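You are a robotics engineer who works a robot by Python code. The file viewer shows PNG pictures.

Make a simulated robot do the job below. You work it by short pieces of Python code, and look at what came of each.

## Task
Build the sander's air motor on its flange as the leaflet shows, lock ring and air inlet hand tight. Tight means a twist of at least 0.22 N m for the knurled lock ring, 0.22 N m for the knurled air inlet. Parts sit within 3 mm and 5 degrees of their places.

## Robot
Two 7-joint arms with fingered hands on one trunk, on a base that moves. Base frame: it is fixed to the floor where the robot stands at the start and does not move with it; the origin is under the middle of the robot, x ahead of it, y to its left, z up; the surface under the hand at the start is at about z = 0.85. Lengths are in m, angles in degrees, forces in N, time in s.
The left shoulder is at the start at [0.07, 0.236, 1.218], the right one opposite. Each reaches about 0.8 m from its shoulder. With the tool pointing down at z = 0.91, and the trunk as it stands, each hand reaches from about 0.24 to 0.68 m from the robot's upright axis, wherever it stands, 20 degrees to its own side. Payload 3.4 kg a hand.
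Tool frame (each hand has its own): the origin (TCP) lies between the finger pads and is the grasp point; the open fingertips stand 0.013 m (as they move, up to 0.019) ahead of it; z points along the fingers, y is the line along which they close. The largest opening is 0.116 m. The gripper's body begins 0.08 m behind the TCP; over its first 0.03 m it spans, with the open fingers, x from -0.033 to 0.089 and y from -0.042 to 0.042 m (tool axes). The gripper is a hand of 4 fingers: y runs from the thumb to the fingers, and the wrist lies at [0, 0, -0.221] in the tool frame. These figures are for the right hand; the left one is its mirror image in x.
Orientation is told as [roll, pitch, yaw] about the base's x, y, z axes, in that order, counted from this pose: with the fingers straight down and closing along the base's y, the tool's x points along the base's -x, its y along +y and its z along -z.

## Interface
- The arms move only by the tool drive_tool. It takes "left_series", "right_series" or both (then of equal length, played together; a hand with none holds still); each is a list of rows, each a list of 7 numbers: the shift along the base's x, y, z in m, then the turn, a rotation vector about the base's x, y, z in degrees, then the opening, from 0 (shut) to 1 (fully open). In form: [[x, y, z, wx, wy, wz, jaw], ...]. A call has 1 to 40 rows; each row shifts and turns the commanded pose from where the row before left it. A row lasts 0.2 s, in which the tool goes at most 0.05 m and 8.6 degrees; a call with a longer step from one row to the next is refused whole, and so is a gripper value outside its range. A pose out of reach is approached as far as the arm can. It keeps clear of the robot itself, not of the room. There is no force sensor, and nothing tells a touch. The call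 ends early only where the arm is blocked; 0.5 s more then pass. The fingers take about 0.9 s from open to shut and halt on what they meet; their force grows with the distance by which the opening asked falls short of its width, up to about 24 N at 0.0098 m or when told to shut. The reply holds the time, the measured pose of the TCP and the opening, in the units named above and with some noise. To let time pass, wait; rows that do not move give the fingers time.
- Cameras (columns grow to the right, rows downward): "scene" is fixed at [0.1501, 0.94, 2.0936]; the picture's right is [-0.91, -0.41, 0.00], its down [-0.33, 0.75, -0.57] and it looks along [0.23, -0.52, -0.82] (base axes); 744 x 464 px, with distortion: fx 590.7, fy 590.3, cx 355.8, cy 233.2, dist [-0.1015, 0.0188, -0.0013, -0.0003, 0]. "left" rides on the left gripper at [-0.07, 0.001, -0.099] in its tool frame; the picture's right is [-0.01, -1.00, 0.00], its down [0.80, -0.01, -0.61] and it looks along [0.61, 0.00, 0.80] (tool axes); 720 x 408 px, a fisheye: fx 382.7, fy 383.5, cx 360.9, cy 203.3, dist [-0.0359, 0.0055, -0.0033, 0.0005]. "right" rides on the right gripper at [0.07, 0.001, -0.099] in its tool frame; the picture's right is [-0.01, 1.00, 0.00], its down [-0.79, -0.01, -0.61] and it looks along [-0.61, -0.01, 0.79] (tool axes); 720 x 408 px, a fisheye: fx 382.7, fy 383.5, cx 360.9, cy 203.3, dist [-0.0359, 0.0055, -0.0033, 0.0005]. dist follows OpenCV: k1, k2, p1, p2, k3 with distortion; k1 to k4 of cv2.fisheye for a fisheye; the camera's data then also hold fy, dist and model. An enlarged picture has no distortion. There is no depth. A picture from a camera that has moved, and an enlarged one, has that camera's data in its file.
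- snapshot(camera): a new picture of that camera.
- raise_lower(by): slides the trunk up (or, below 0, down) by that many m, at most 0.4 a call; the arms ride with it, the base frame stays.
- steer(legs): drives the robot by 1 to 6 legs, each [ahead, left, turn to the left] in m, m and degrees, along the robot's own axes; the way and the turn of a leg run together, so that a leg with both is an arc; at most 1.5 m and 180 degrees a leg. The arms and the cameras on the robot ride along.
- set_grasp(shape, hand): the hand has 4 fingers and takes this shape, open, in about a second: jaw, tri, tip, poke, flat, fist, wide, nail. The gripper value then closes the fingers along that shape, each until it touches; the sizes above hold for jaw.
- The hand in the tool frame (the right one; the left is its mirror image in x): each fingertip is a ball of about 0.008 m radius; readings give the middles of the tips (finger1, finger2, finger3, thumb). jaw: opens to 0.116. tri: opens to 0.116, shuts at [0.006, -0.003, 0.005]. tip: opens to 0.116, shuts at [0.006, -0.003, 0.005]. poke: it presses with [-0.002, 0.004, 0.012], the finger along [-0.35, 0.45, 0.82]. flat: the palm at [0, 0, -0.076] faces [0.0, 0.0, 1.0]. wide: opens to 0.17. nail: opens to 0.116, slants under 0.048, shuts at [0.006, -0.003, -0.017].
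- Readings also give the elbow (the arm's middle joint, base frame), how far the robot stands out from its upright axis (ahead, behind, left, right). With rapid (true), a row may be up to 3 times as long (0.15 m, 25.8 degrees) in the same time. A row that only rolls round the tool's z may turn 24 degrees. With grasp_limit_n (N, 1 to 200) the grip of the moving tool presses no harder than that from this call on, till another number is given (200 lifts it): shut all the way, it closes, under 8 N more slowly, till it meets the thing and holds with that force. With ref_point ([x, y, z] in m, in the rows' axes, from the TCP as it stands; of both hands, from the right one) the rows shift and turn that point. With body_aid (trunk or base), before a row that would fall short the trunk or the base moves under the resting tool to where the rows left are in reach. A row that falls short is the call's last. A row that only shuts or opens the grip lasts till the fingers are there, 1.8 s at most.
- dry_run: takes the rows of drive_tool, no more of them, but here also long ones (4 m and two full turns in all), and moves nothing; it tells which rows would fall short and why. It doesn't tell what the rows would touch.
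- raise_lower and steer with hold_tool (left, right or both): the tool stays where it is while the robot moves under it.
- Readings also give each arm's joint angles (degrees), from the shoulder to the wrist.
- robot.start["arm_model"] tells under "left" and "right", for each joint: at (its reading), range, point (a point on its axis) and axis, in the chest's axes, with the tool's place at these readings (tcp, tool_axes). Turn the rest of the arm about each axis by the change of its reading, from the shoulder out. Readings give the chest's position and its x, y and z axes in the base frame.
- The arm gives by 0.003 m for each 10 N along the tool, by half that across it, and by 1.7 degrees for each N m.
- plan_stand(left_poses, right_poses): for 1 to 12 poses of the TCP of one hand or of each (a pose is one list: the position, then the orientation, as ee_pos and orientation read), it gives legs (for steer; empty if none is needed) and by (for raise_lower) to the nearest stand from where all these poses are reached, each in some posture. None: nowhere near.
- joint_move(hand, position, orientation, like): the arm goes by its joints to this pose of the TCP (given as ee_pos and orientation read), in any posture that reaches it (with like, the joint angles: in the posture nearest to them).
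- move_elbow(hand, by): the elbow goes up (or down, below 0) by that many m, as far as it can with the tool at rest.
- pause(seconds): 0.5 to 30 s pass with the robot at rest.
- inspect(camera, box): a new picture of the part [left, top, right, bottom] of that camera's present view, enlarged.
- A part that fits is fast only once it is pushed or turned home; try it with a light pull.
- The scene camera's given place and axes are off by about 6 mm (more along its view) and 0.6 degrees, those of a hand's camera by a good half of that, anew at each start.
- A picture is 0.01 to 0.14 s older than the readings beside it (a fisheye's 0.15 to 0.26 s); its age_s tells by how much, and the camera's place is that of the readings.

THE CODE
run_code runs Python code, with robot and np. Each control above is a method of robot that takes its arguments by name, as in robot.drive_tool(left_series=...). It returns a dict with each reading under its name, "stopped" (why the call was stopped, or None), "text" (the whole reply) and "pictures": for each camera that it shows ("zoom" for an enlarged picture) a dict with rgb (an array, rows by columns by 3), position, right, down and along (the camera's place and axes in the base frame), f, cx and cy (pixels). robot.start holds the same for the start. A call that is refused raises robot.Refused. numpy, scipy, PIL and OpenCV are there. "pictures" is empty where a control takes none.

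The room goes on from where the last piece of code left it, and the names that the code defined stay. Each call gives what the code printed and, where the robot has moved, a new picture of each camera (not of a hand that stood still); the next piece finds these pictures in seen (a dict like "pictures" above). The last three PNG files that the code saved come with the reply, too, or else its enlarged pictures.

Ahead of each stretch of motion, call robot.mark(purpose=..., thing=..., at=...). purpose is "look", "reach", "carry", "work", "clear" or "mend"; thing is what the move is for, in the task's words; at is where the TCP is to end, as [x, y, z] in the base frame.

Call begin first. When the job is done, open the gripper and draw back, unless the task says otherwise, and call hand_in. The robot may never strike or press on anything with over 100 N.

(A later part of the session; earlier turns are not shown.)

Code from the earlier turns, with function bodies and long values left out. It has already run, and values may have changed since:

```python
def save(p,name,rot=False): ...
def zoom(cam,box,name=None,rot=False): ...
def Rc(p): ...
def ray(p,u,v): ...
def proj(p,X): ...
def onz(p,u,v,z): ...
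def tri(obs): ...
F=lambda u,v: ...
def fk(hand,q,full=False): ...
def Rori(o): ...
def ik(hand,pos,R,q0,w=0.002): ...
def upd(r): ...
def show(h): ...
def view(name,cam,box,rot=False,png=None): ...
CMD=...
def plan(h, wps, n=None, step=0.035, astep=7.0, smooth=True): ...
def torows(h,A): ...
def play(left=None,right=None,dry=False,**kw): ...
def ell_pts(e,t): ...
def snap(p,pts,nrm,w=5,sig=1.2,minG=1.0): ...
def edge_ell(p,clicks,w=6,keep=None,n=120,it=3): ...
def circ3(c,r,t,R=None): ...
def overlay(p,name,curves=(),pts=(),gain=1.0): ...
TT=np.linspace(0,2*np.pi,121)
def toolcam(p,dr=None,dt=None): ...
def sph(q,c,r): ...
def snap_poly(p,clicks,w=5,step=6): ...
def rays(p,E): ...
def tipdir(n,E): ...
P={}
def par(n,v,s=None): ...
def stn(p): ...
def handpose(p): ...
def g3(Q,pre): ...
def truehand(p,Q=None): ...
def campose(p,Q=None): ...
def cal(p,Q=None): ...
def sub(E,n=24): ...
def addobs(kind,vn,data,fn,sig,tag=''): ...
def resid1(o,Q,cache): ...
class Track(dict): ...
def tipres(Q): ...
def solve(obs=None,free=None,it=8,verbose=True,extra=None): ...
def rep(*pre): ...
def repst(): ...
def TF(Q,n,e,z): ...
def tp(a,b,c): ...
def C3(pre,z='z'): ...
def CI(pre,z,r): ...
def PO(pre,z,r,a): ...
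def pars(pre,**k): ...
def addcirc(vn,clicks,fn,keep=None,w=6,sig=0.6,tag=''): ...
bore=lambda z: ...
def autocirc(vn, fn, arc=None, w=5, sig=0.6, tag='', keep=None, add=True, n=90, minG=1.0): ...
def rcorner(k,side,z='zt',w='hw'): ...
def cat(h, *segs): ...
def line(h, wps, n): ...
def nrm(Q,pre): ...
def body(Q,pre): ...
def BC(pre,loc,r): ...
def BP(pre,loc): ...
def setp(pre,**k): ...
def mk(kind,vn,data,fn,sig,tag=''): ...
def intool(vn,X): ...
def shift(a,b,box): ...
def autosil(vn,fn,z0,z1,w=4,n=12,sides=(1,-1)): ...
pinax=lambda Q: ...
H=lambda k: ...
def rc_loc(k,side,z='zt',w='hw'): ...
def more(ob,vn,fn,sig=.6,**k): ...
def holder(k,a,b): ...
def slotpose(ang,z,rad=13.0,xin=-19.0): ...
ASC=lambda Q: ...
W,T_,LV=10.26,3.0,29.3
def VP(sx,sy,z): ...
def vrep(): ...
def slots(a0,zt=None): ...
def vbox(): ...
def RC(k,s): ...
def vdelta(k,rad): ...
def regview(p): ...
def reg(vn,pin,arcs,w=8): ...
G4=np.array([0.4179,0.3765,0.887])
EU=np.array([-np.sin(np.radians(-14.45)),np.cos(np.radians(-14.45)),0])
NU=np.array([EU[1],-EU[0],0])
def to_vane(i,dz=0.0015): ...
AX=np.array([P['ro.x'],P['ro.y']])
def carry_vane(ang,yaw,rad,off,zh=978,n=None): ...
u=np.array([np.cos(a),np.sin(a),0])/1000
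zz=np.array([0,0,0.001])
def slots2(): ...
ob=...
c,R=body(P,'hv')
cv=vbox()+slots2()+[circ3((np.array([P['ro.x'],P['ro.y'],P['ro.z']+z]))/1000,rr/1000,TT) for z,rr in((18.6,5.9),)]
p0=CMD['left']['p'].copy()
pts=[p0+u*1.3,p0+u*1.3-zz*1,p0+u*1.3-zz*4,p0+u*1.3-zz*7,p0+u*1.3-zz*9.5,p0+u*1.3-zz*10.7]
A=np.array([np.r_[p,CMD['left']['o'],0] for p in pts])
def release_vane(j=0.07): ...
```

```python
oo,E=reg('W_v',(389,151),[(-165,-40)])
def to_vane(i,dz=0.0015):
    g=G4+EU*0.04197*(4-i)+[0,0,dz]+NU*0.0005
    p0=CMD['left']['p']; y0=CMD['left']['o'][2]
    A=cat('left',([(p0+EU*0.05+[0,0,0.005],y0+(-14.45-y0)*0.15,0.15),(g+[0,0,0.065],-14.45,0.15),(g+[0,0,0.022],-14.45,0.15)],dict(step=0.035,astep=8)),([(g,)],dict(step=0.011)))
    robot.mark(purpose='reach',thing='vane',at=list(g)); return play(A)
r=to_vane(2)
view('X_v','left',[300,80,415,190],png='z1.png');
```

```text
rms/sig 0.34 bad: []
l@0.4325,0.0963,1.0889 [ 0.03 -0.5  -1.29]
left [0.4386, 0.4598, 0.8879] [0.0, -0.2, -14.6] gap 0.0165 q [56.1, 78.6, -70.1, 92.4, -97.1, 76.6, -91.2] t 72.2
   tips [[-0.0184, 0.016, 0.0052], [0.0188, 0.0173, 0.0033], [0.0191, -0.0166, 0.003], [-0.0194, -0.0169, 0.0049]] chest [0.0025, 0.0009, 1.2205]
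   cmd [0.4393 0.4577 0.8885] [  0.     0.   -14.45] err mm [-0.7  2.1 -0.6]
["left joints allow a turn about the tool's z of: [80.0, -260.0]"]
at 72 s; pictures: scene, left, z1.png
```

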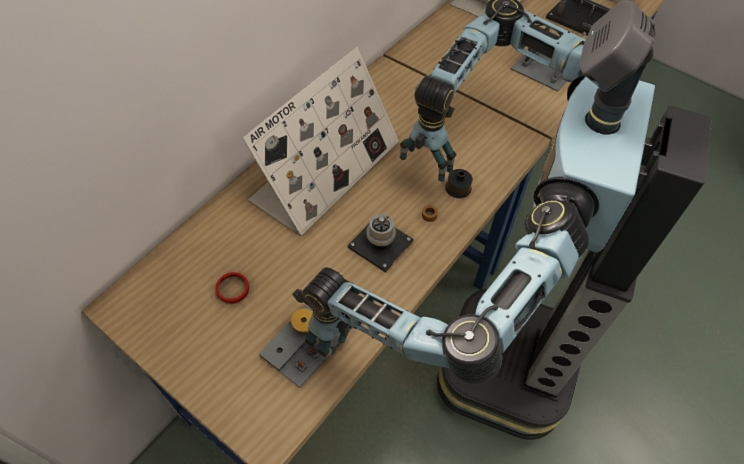

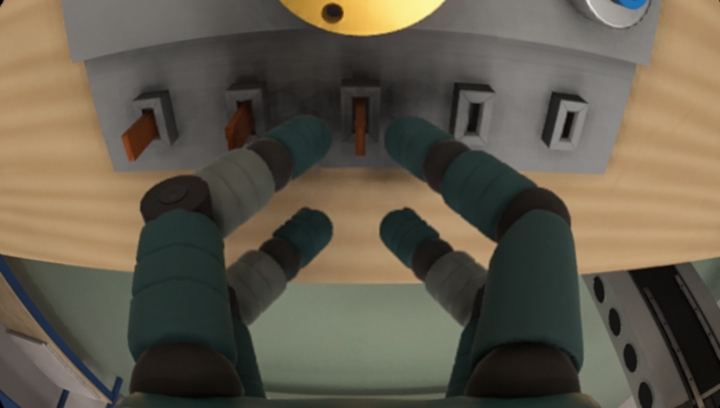

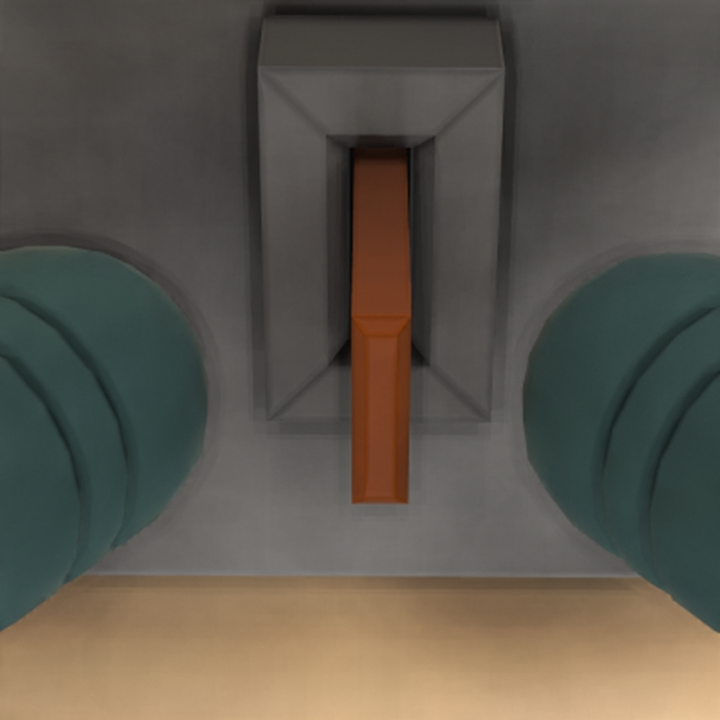

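```python
def carry_vane(ang,yaw,rad,off,zh=978):
    robot.mark(purpose='reach',thing='vane',at=list(CMD['left']['p']))
    play(plan('left',[(None,None,0)]),grasp_limit_n=5)
    p0=CMD['left']['p'].copy(); y0=CMD['left']['o'][2]
    a=np.radians(ang); y=np.radians(yaw)
    T=np.r_[AX+rad*np.array([np.cos(a),np.sin(a)])-19.3*np.array([np.cos(y),np.sin(y)]),zh]/1000-off
    up=np.array([0,0,0.024]); out=np.array([np.cos(a),np.sin(a),0])*0.001
    A=cat('left',([(p0+[0,0,0.016],)],dict(step=0.008)),([(p0+[0,0,0.075],y0+(yaw-y0)*0.08),(T+up+EU*0.05,y0+(yaw-y0)*0.92),(T+up+out*2,yaw)],dict(step=0.028,astep=8)),([(T+up*0.8+out*1.5,)],dict(n=1)),([(T,)],dict(step=0.011)))
    robot.mark(purpose='carry',thing='vane',at=list(T)); return play(A)
r=carry_vane(40.2,40.2,13.5,np.array([0.8,-0.3,-0.4])/1000)
view('Y_v','left',[300,55,415,175],png='z1.png'); view('Y_side','right',[335,325,420,400],png='z2.png'); view('Y_w','left',[260,40,460,220],png='z3.png')
```

```text
left [0.4385, 0.4598, 0.8878] [0.0, -0.2, -14.6] gap 0.0001 q [56.0, 78.7, -70.1, 92.4, -97.1, 76.5, -91.2] t 73.4
   tips [[-0.0187, 0.0064, 0.0048], [0.0198, 0.0069, 0.0048], [0.02, -0.006, 0.0036], [-0.0188, -0.008, 0.0045]] chest [0.0025, 0.0009, 1.2205]
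   cmd [0.4393 0.4577 0.8885] [  0.     0.   -14.45] err mm [-0.8  2.1 -0.7]
["left joints allow a turn about the tool's z of: [80.0, -260.0]"]
left [0.4398, 0.1549, 0.9782] [0.1, 0.0, 40.1] gap 0.0001 q [71.9, 44.9, -72.3, 111.0, -100.5, 98.9, 13.4] t 78.1
   tips [[-0.0187, 0.0064, 0.0048], [0.019, 0.0065, 0.0036], [0.02, -0.006, 0.0036], [-0.0188, -0.008, 0.0045]] chest [0.0028, -0.0001, 1.2167]
   cmd [0.4391 0.154  0.9784] [ 0.   0.  40.2] err mm [ 0.7  0.9 -0.2]
["left joints allow a turn about the tool's z of: [180.0, -160.0]"]
at 78 s; pictures: scene, left, z1.png, z2.png, z3.png
```

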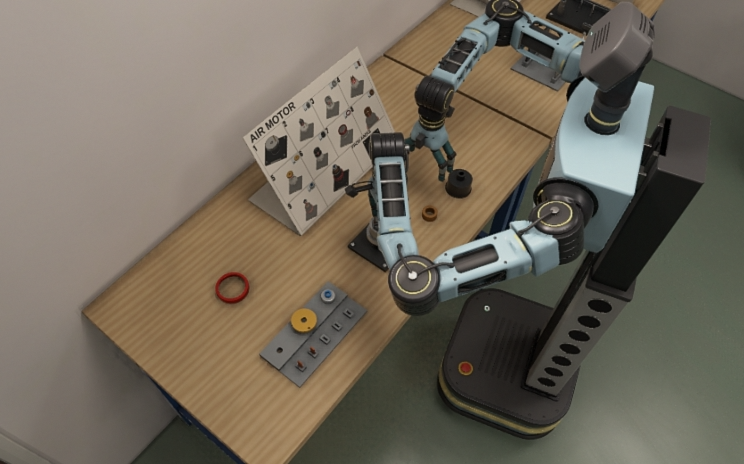

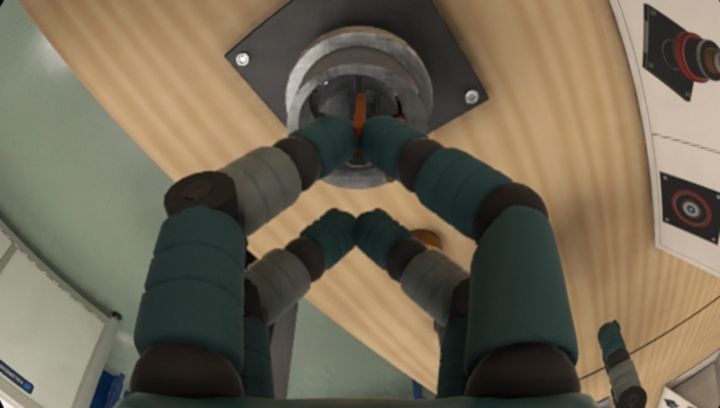

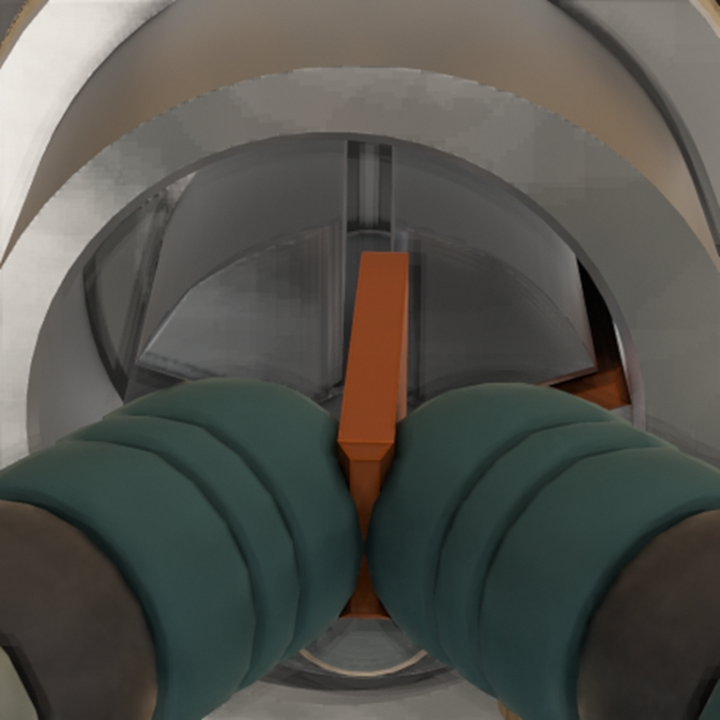

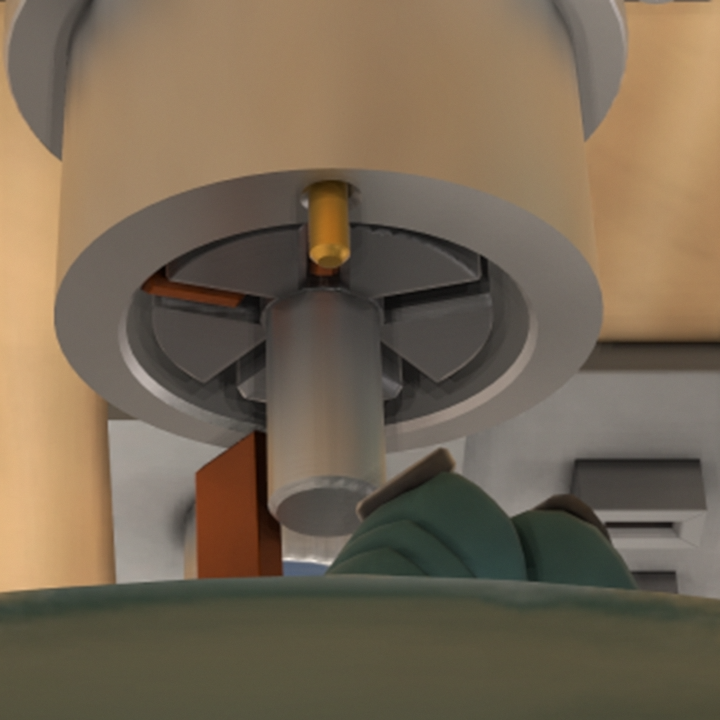

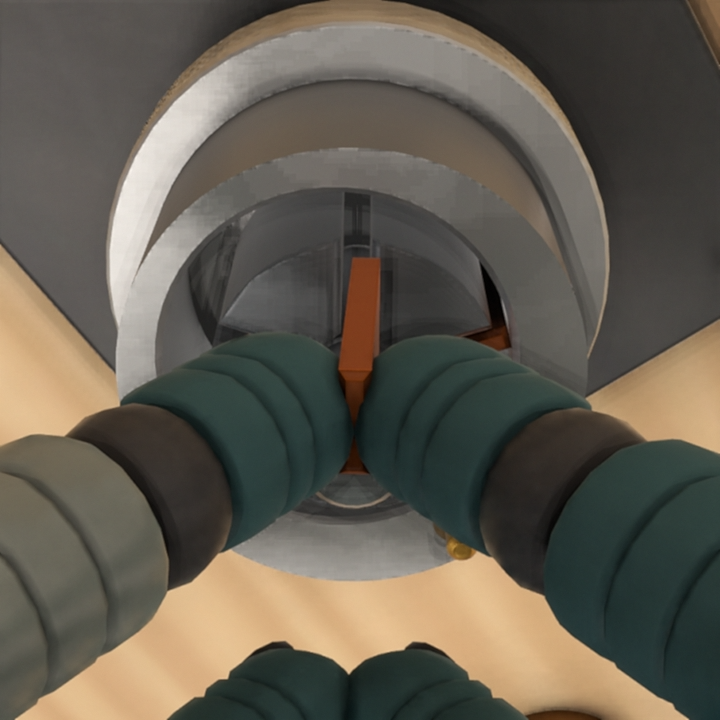

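```python
oo,E=reg('Y_w',(459,549),[(-40,125),(200,235)])
oo,E=reg('Y_side',(329,260),[(-200,-10)])
setp('hv',x=454,y=166,z=948,nx=0,ny=0,a=40)
ob=[mk('pt','Y_v',uv,VP(*k),1.5,str(k)) for uv,k in [((361,252),(1,1,0)),((408,252),(1,-1,0)),((338,441),(1,1,LV)),((395,442),(1,-1,LV)),((341,617),(-1,1,LV)),((392,617),(-1,-1,LV))]]
ob+=[mk('pt','Y_side',uv,VP(*k),2,str(k)) for uv,k in [((196,472),(1,-1,0)),((254,432),(-1,-1,0))]]
solve(ob,['hv.']); rep('hv'); d,hgt=vdelta(2,12.2)
c,R=body(P,'hv'); print('tool: bottom',intool('Y_v',c),'top',intool('Y_v',c+R[:,2]*LV))
cv=vbox()+slots2()+[circ3((np.array([P['ro.x'],P['ro.y'],P['ro.z']+z]))/1000,rr/1000,TT) for z,rr in((18.6,5.9),(0,17.8))]
overlay(cal('Y_v'),'z1.png',cv,gain=1.5); overlay(cal('Y_side'),'z2.png',cv,gain=1.5)
```

```text
rms/sig 0.78 bad: []
l@0.4925,0.2013,1.0768 [ 1.12 -1.39  1.55]
rms/sig 0.34 bad: []
r@0.3841,-0.1011,1.0864 [-0.3   0.25 -1.01]
rms/sig 0.82 bad: []
hv.x=456.17(0.07)  hv.y=165.67(0.08)  hv.z=949.20(0.13)  hv.nx=-0.11(0.17)  hv.ny=2.40(0.17)  hv.a=40.45(0.43)
slot 2 ang 40.2 radial 14.41 tang -1.37 height 8.81 yaw err 0.2 tilt [1.5 1.9]
tool: bottom [-19.5128  -1.3129  30.234 ] top [-20.2086  -0.2894   0.9602]
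at 78 s; pictures: z1.png, z2.png
```

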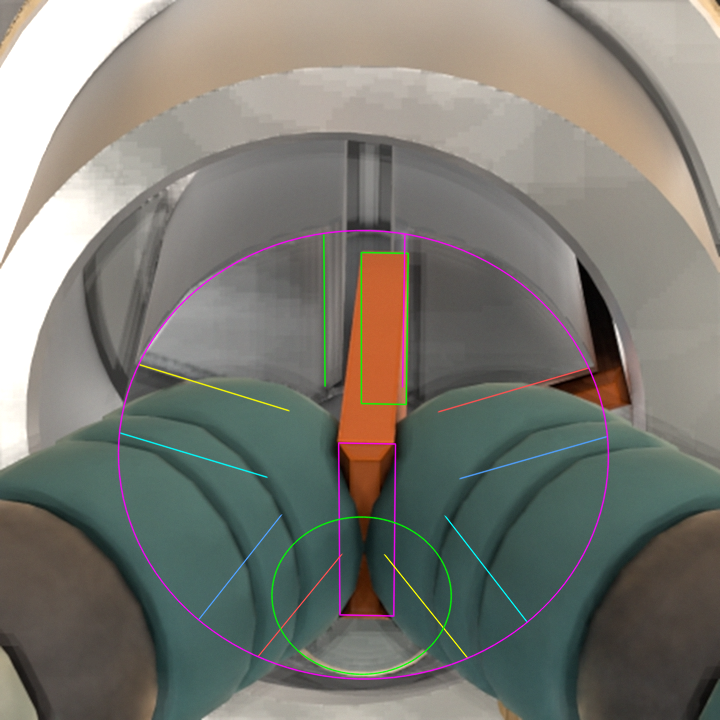

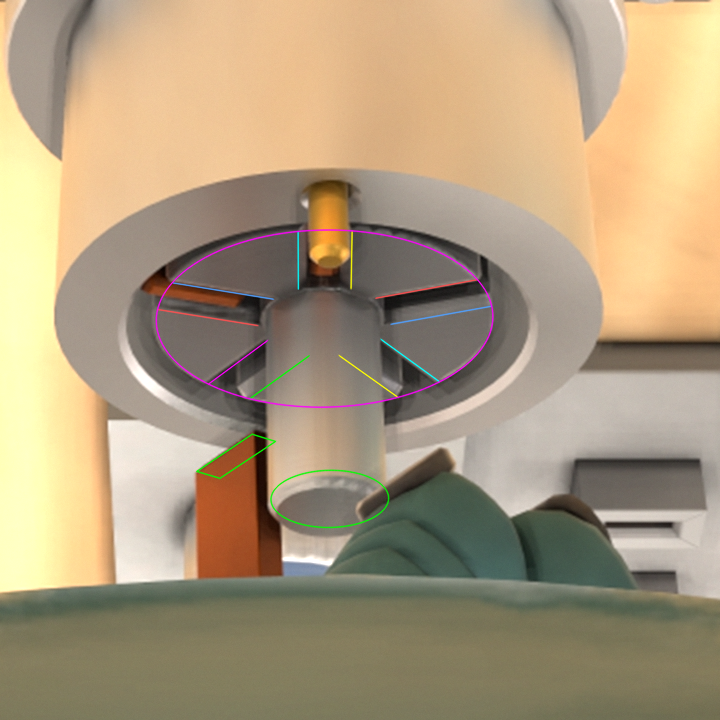

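```python
def insert_vane(k,dr,dt,hgt,depth=13):
    a=np.radians(P['ro.a']+72*k); u=np.array([np.cos(a),np.sin(a),0])/1000; v=np.array([-u[1],u[0],0])
    p0=CMD['left']['p']+u*dr+v*dt
    A=cat('left',([(p0-zz*1.5,)],dict(n=1)),([(p0-zz*(hgt-3),)],dict(n=1)),([(p0-zz*(hgt+depth),)],dict(step=0.004)))
    robot.mark(purpose='carry',thing='vane',at=list(A[-1,:3])); return play(A)
r=insert_vane(2,-2.3,1.0,8.8)
view('Z_v','left',[300,55,415,175],png='z1.png'); view('Z_side','right',[335,325,420,400],png='z2.png'); print(shift('Y_v','Z_v',(325,400,410,480)))
```

```text
left [0.4373, 0.1533, 0.9569] [0.1, 0.0, 40.1] gap 0.0001 q [69.8, 45.0, -73.8, 110.9, -102.8, 96.5, 13.2] t 79.9
   tips [[-0.0187, 0.0064, 0.0048], [0.019, 0.0065, 0.0036], [0.02, -0.006, 0.0036], [-0.0188, -0.008, 0.0045]] chest [0.0028, -0.0002, 1.2167]
   cmd [0.4367 0.1532 0.9566] [ 0.   0.  40.2] err mm [0.6 0.1 0.3]
["left joints allow a turn about the tool's z of: [180.0, -160.0]"]
(array([0.54, 1.89], dtype=float32), 0.902)
at 80 s; pictures: scene, left, z1.png, z2.png
```

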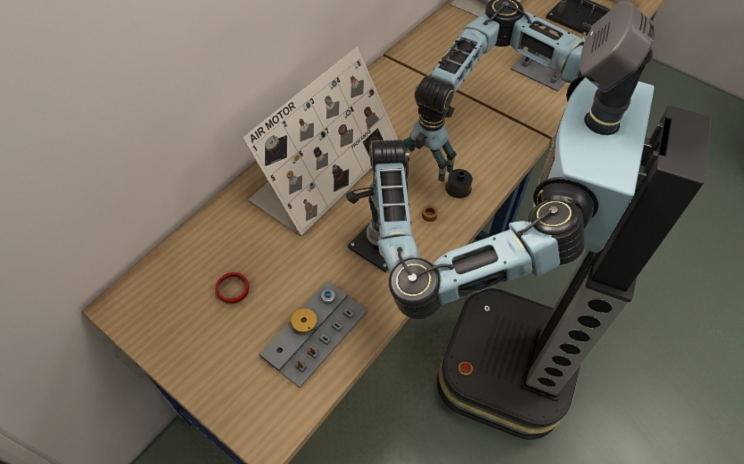

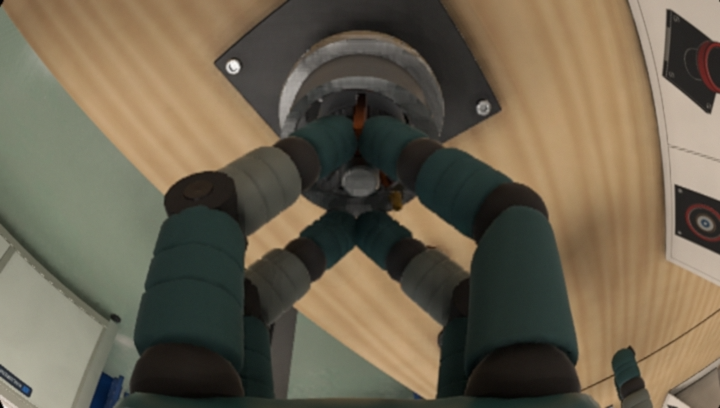

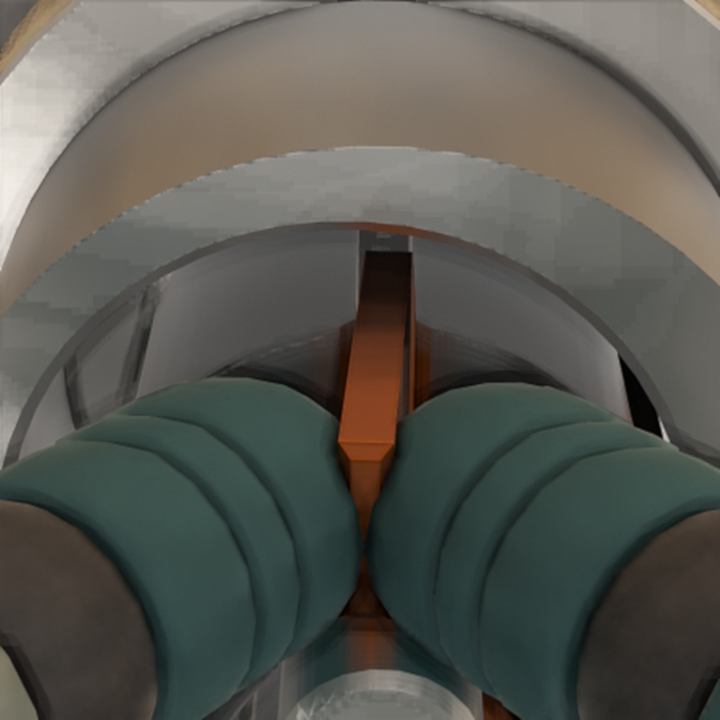

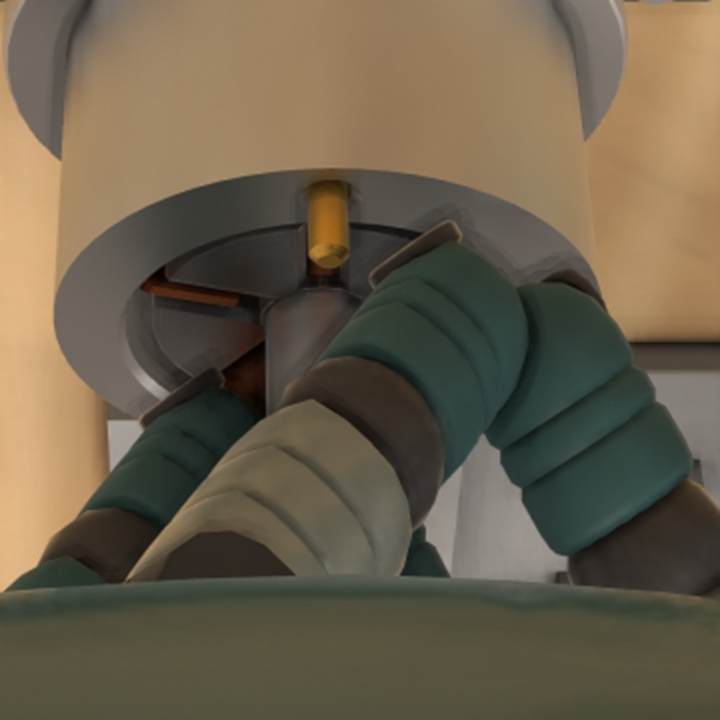

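```python
r=release_vane(0.055)
view('a_v','left',[300,45,415,165],png='z1.png'); view('a_side','right',[335,325,420,400],png='z2.png');
```

```text
left [0.4373, 0.1538, 0.9934] [0.0, 0.0, 40.1] gap 0.0151 q [73.1, 44.8, -71.1, 111.7, -98.9, 100.6, 14.1] t 82.0
   tips [[-0.0189, 0.0151, 0.0048], [0.0192, 0.0151, 0.0037], [0.0184, -0.0144, 0.0031], [-0.0195, -0.0154, 0.0055]] chest [0.0027, -0.0002, 1.2167]
   cmd [0.4367 0.1532 0.9936] [ 0.   0.  40.2] err mm [ 0.6  0.6 -0.2]
["left joints allow a turn about the tool's z of: [180.0, -160.0]"]
at 82 s; pictures: scene, left, z1.png, z2.png
```

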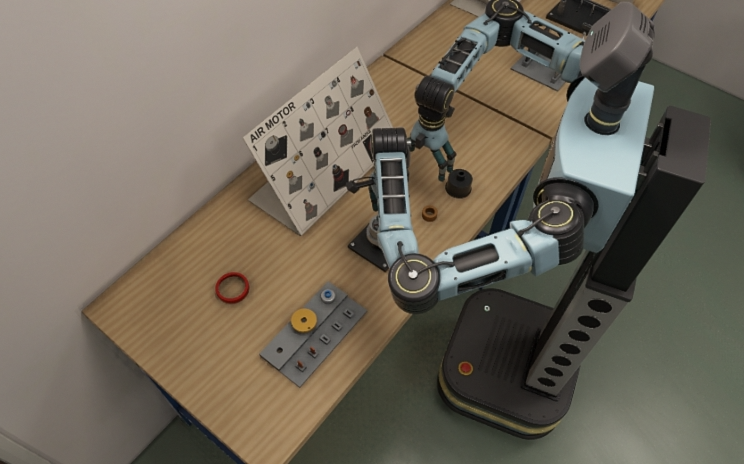

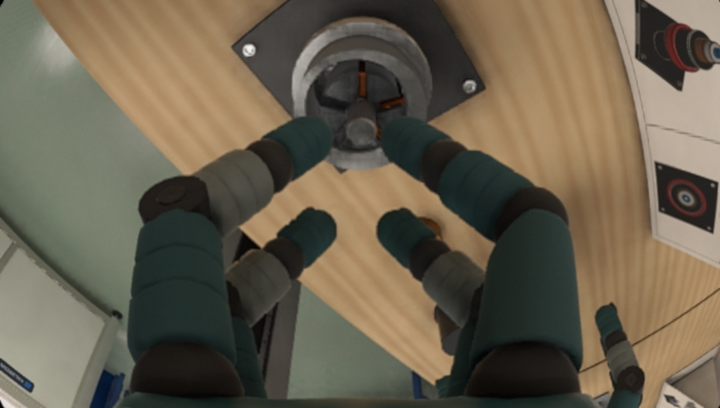

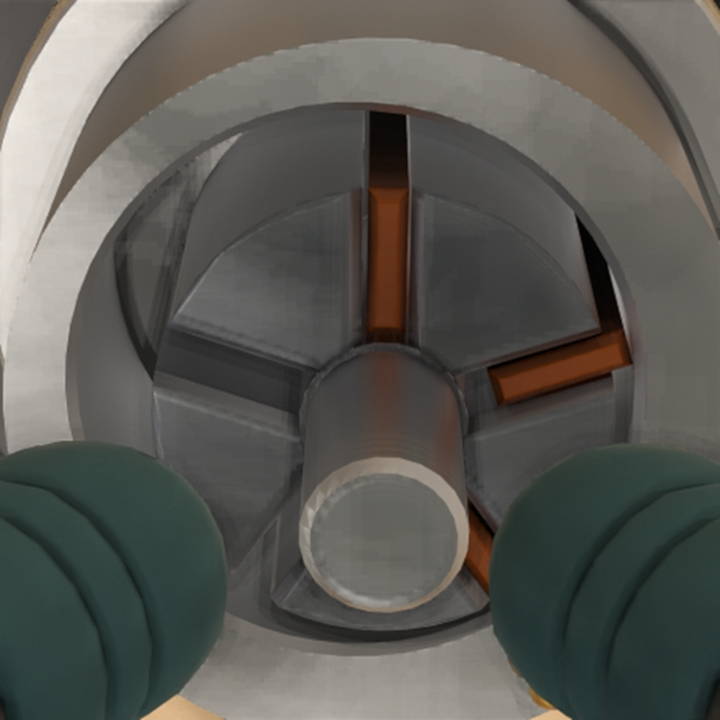

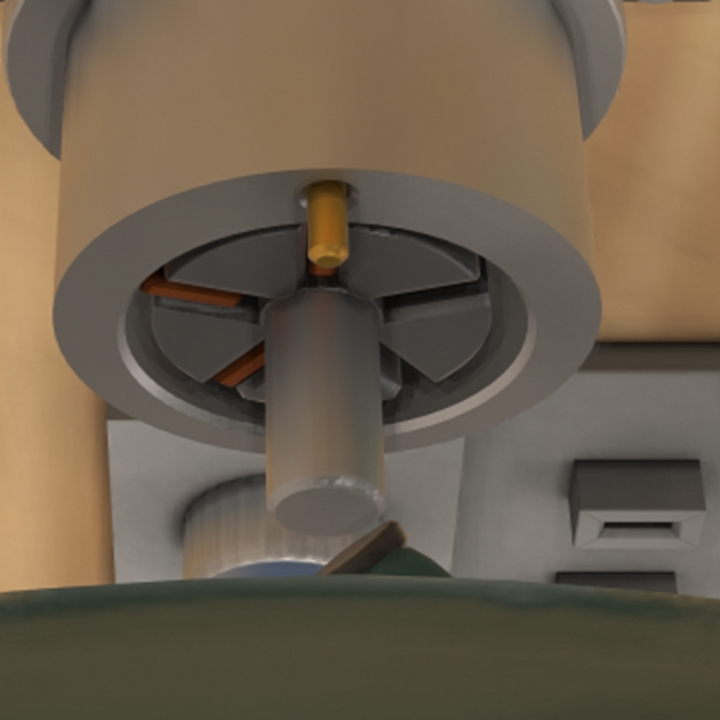

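```python
r=to_vane(1)
view('b_v','left',[300,80,415,190],png='z1.png');
```

```text
left [0.4491, 0.4984, 0.8865] [0.2, 0.1, -14.3] gap 0.0173 q [61.1, 77.1, -74.4, 82.8, -95.0, 76.6, -98.9] t 85.6
   tips [[-0.0185, 0.0161, 0.0052], [0.0197, 0.0155, 0.0032], [0.0183, -0.0162, 0.0046], [-0.0188, -0.0164, 0.0049]] chest [0.003, 0.0009, 1.2175]
   cmd [0.4498 0.4983 0.8885] [  0.     0.   -14.45] err mm [-0.7  0.1 -2. ]
["left joints allow a turn about the tool's z of: [70.0, -270.0]"]
at 86 s; pictures: scene, left, z1.png
```

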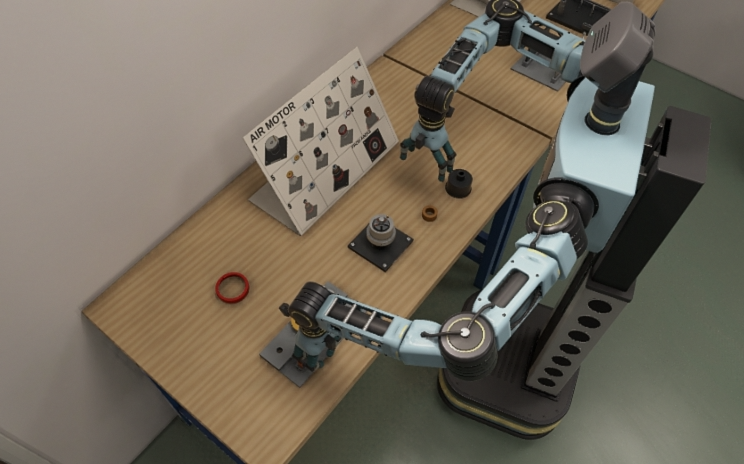

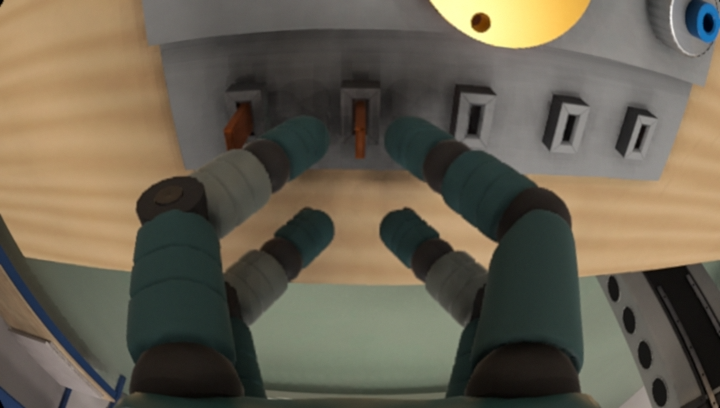

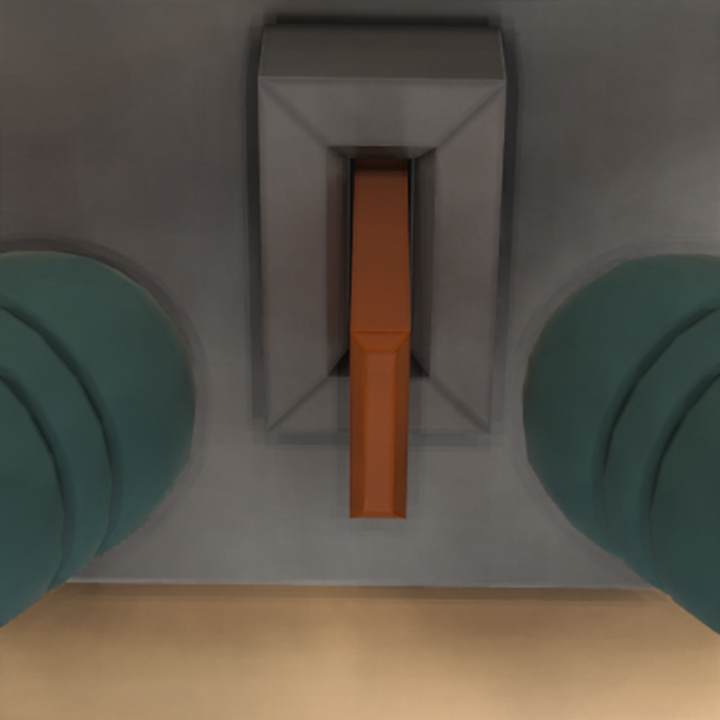

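```python
r=carry_vane(112.1,112.1,13.3,np.array([1.3,-0.3,-0.4])/1000)
view('c_v','left',[300,55,415,175],png='z1.png'); view('c_side','right',[335,325,420,400],png='z2.png'); view('c_w','left',[260,40,460,220],png='z3.png')
```

```text
left [0.4492, 0.4985, 0.8865] [0.2, 0.0, -14.3] gap 0.0002 q [61.1, 77.1, -74.4, 82.8, -94.9, 76.5, -98.9] t 87.1
   tips [[-0.0196, 0.0082, 0.0049], [0.0189, 0.0063, 0.0044], [0.0186, -0.0064, 0.0039], [-0.0183, -0.0063, 0.0053]] chest [0.003, 0.0008, 1.2175]
   cmd [0.4498 0.4983 0.8885] [  0.     0.   -14.45] err mm [-0.6  0.2 -2. ]
["left joints allow a turn about the tool's z of: [70.0, -270.0]"]
left [0.4458, 0.1527, 0.9774] [0.1, 0.3, 112.3] gap 0.0002 q [71.6, 43.9, -71.5, 109.4, -100.8, 99.1, 84.7] t 92.6
   tips [[-0.0196, 0.0082, 0.0049], [0.019, 0.0058, 0.0032], [0.0189, -0.0066, 0.0028], [-0.0183, -0.0063, 0.0053]] chest [0.0032, 0.0003, 1.2149]
   cmd [0.4452 0.1522 0.9784] [  0.    0.  112.1] err mm [ 0.6  0.5 -1. ]
["left joints allow a turn about the tool's z of: [250.0, -90.0]"]
at 93 s; pictures: scene, left, z1.png, z2.png, z3.png
```

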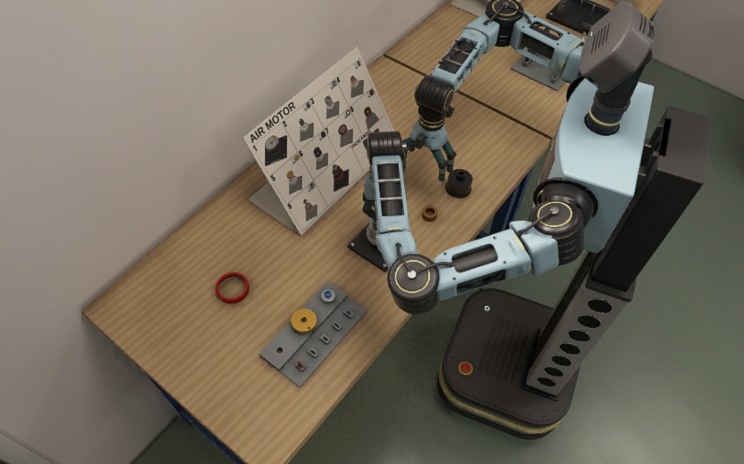

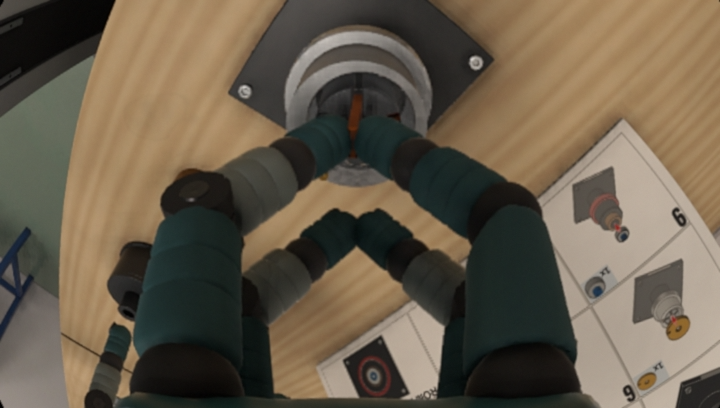

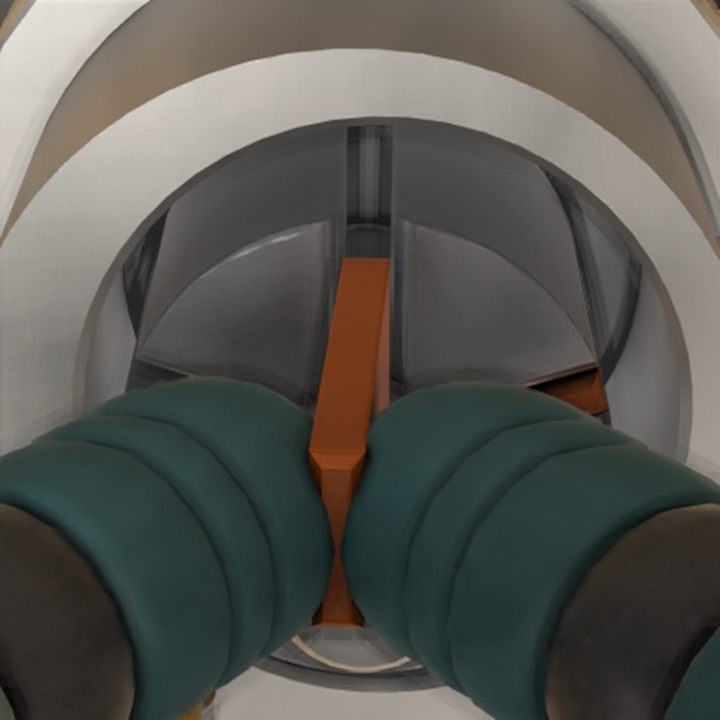

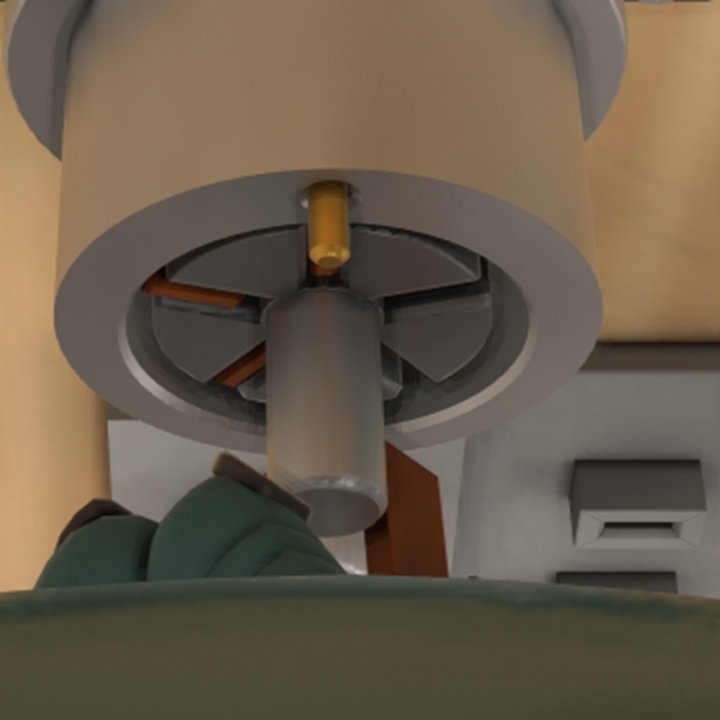

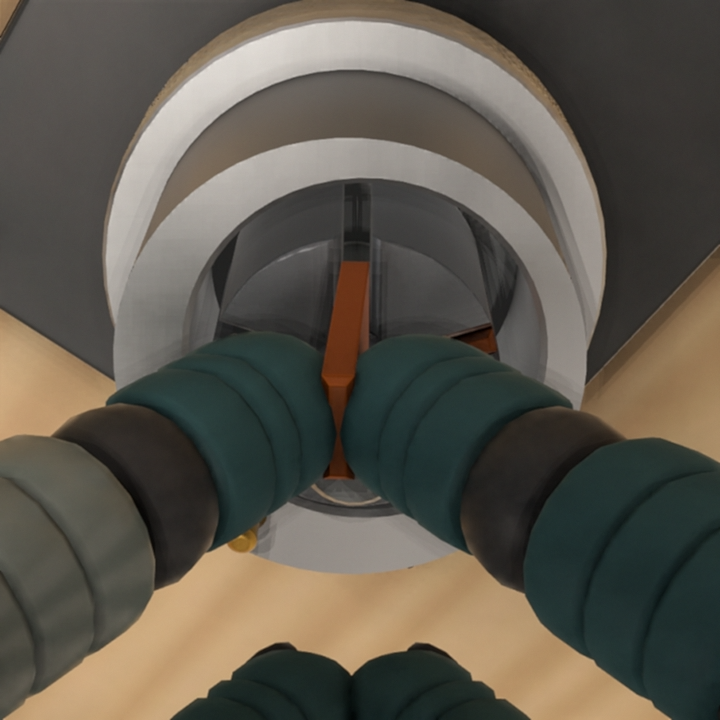

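```python
oo,E=reg('c_w',(241,541),[(30,195),(275,310)])
oo,E=reg('c_side',(329,260),[(-200,-10)])
setp('hv',x=439,y=169,z=948,nx=0,ny=0,a=112)
ob=[mk('pt','c_v',uv,VP(*k),1.5,str(k)) for uv,k in [((342,258),(1,1,0)),((389,259),(1,-1,0)),((309,453),(1,1,LV)),((365,456),(1,-1,LV)),((312,625),(-1,1,LV)),((364,627),(-1,-1,LV))]]
ob+=[mk('pt','c_side',uv,VP(*k),2,str(k)) for uv,k in [((437,476),(1,1,0))]]
solve(ob,['hv.']); rep('hv'); d,hgt=vdelta(3,12.2)
c,R=body(P,'hv'); print('tool: bottom',intool('c_v',c),'top',intool('c_v',c+R[:,2]*LV))
cv=vbox()+slots2()+[circ3((np.array([P['ro.x'],P['ro.y'],P['ro.z']+z]))/1000,rr/1000,TT) for z,rr in((18.6,5.9),(0,17.8))]
overlay(cal('c_v'),'z1.png',cv,gain=1.5); overlay(cal('c_side'),'z2.png',cv,gain=1.5)
```

```text
rms/sig 0.29 bad: []
l@0.4188,0.2182,1.0772 [-0.08 -0.87  1.04]
rms/sig 0.33 bad: []
r@0.3841,-0.1011,1.0864 [-0.34  0.26 -1.04]
rms/sig 0.49 bad: []
hv.x=439.33(0.08)  hv.y=170.15(0.09)  hv.z=949.86(0.18)  hv.nx=-3.03(0.17)  hv.ny=0.15(0.19)  hv.a=112.56(0.44)
slot 3 ang 112.2 radial 13.67 tang -0.23 height 9.47 yaw err 0.3 tilt [1.3 2.8]
tool: bottom [-19.3082  -0.125   29.6908] top [-19.7913   1.2744   0.4282]
at 93 s; pictures: z1.png, z2.png
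```

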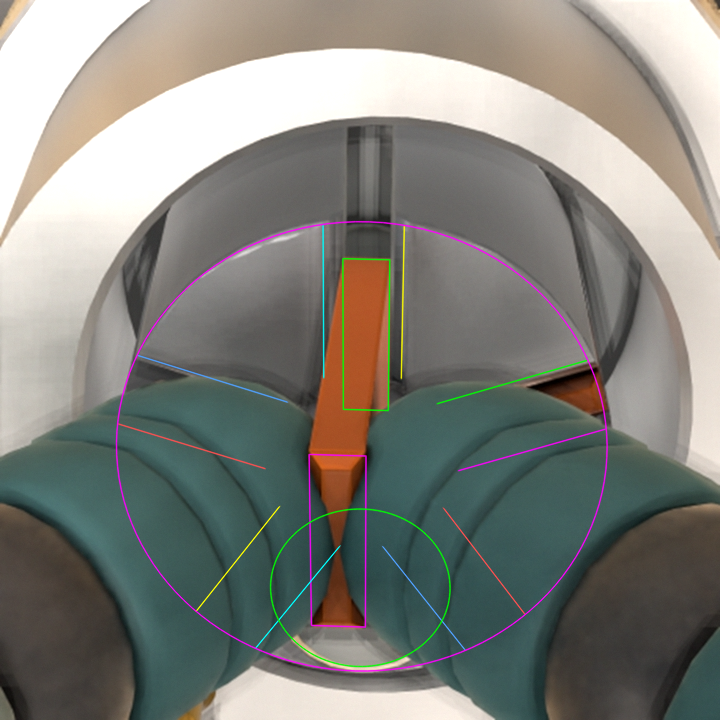

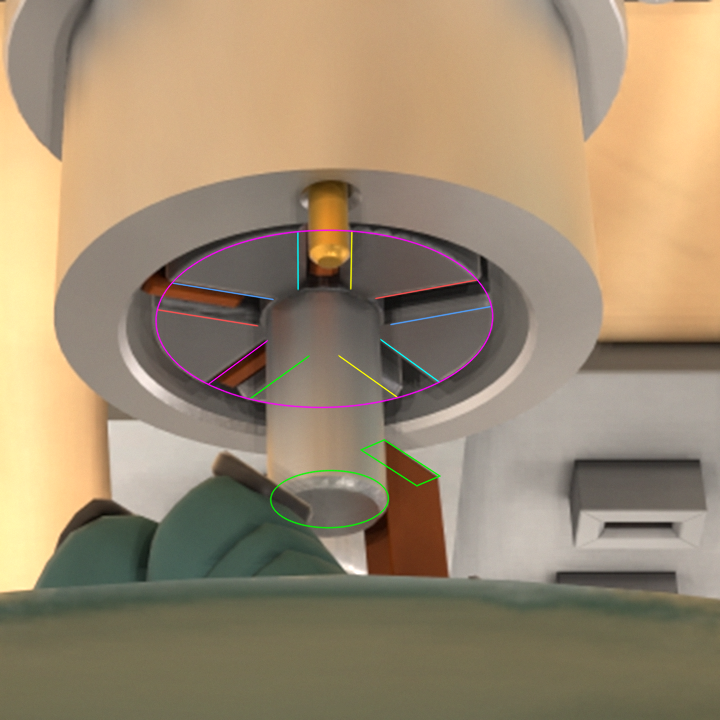

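```python
r=insert_vane(3,-1.55,-0.4,9.4)
view('d_v','left',[300,55,415,175],png='z1.png'); s=shift('c_v','d_v',(295,420,380,490)); print(s)
if np.abs(s[0]).max()<8:
    r=release_vane(0.055)
    view('e_v','left',[300,45,415,165],png='z2.png'); view('e_side','right',[335,325,420,400],png='z3.png');
```

```text
left [0.4458, 0.152, 0.9551] [0.2, 0.3, 112.3] gap 0.0002 q [69.6, 43.7, -73.0, 108.7, -103.2, 96.7, 84.3] t 94.3
   tips [[-0.0196, 0.0082, 0.0049], [0.019, 0.0058, 0.0032], [0.0189, -0.0066, 0.0028], [-0.0183, -0.0063, 0.0053]] chest [0.0032, 0.0003, 1.2149]
   cmd [0.4462 0.1509 0.956 ] [  0.    0.  112.1] err mm [-0.4  1.1 -0.9]
["left joints allow a turn about the tool's z of: [250.0, -90.0]"]
(array([4.16, 0.98], dtype=float32), 0.987)
left [0.4463, 0.1524, 0.9922] [0.1, 0.4, 112.3] gap 0.0133 q [72.9, 43.6, -70.4, 109.2, -99.4, 100.8, 85.0] t 96.6
   tips [[-0.0194, 0.0154, 0.0053], [0.0193, 0.0141, 0.0052], [0.0189, -0.0152, 0.0055], [-0.0184, -0.0148, 0.0047]] chest [0.0031, 0.0002, 1.2149]
   cmd [0.4462 0.1509 0.993 ] [  0.    0.  112.1] err mm [ 0.1  1.5 -0.8]
["left joints allow a turn about the tool's z of: [250.0, -90.0]"]
at 97 s; pictures: scene, left, z1.png, z2.png, z3.png
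```

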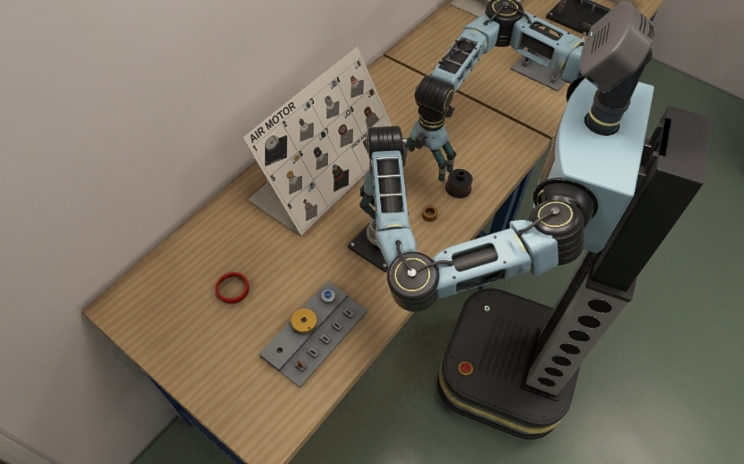

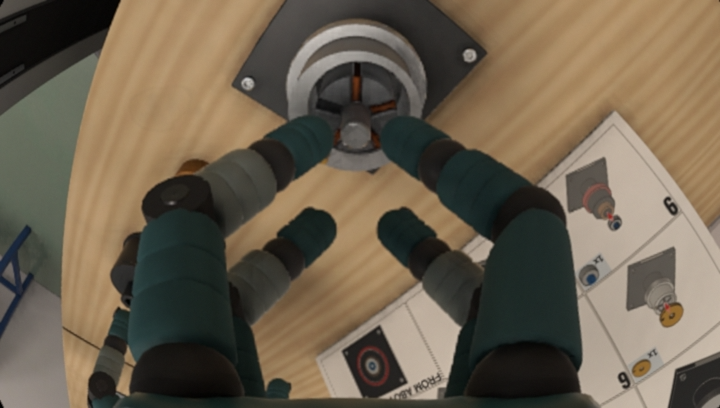

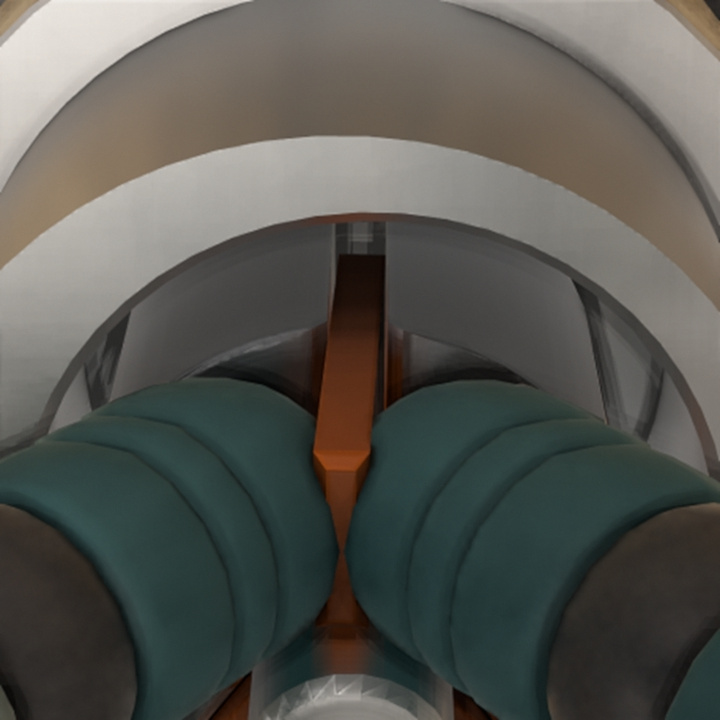

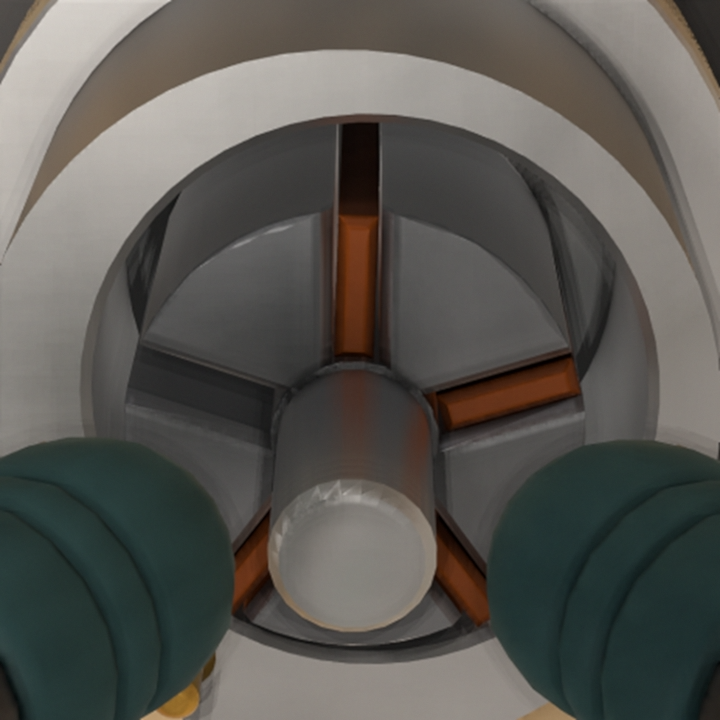

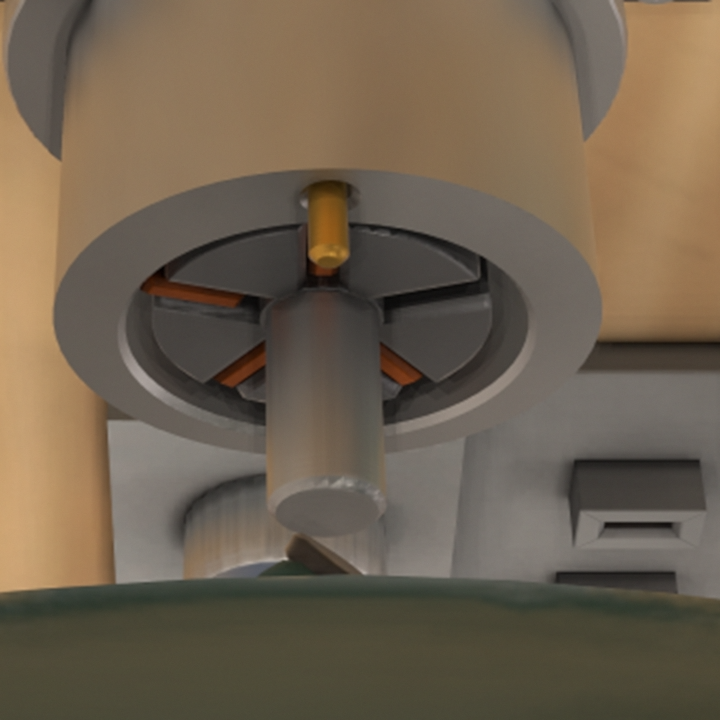

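```python
g=G4+EU*(0.04197*4-0.0005)+[0,0,0.0022]+NU*0.0395
p0=CMD['left']['p']
A=cat('left',([(p0+EU*0.05+[0,0,0.005],120,0.15),(g+[0,0,0.065],165.55,0.15),(g+[0,0,0.022],165.55,0.15)],dict(step=0.035,astep=8)),([(g,)],dict(step=0.011)))
robot.mark(purpose='reach',thing='vane',at=list(g)); r=play(A)
view('f_v','left',[300,80,415,190],png='z1.png');
```

```text
left [0.4987, 0.5317, 0.889] [0.0, -0.1, 165.3] gap 0.0151 q [60.1, 64.0, -65.1, 60.3, -100.0, 81.6, 69.6] t 100.5
   tips [[-0.0187, 0.0165, 0.005], [0.0188, 0.016, 0.0058], [0.0188, -0.0163, 0.0053], [-0.019, -0.0159, 0.0049]] chest [0.0035, 0.0011, 1.2203]
   cmd [0.4979 0.5287 0.8892] [  0.     0.   165.55] err mm [ 0.8  3.  -0.2]
["left joints allow a turn about the tool's z of: [240.0, -100.0]"]
at 100 s; pictures: scene, left, z1.png
```

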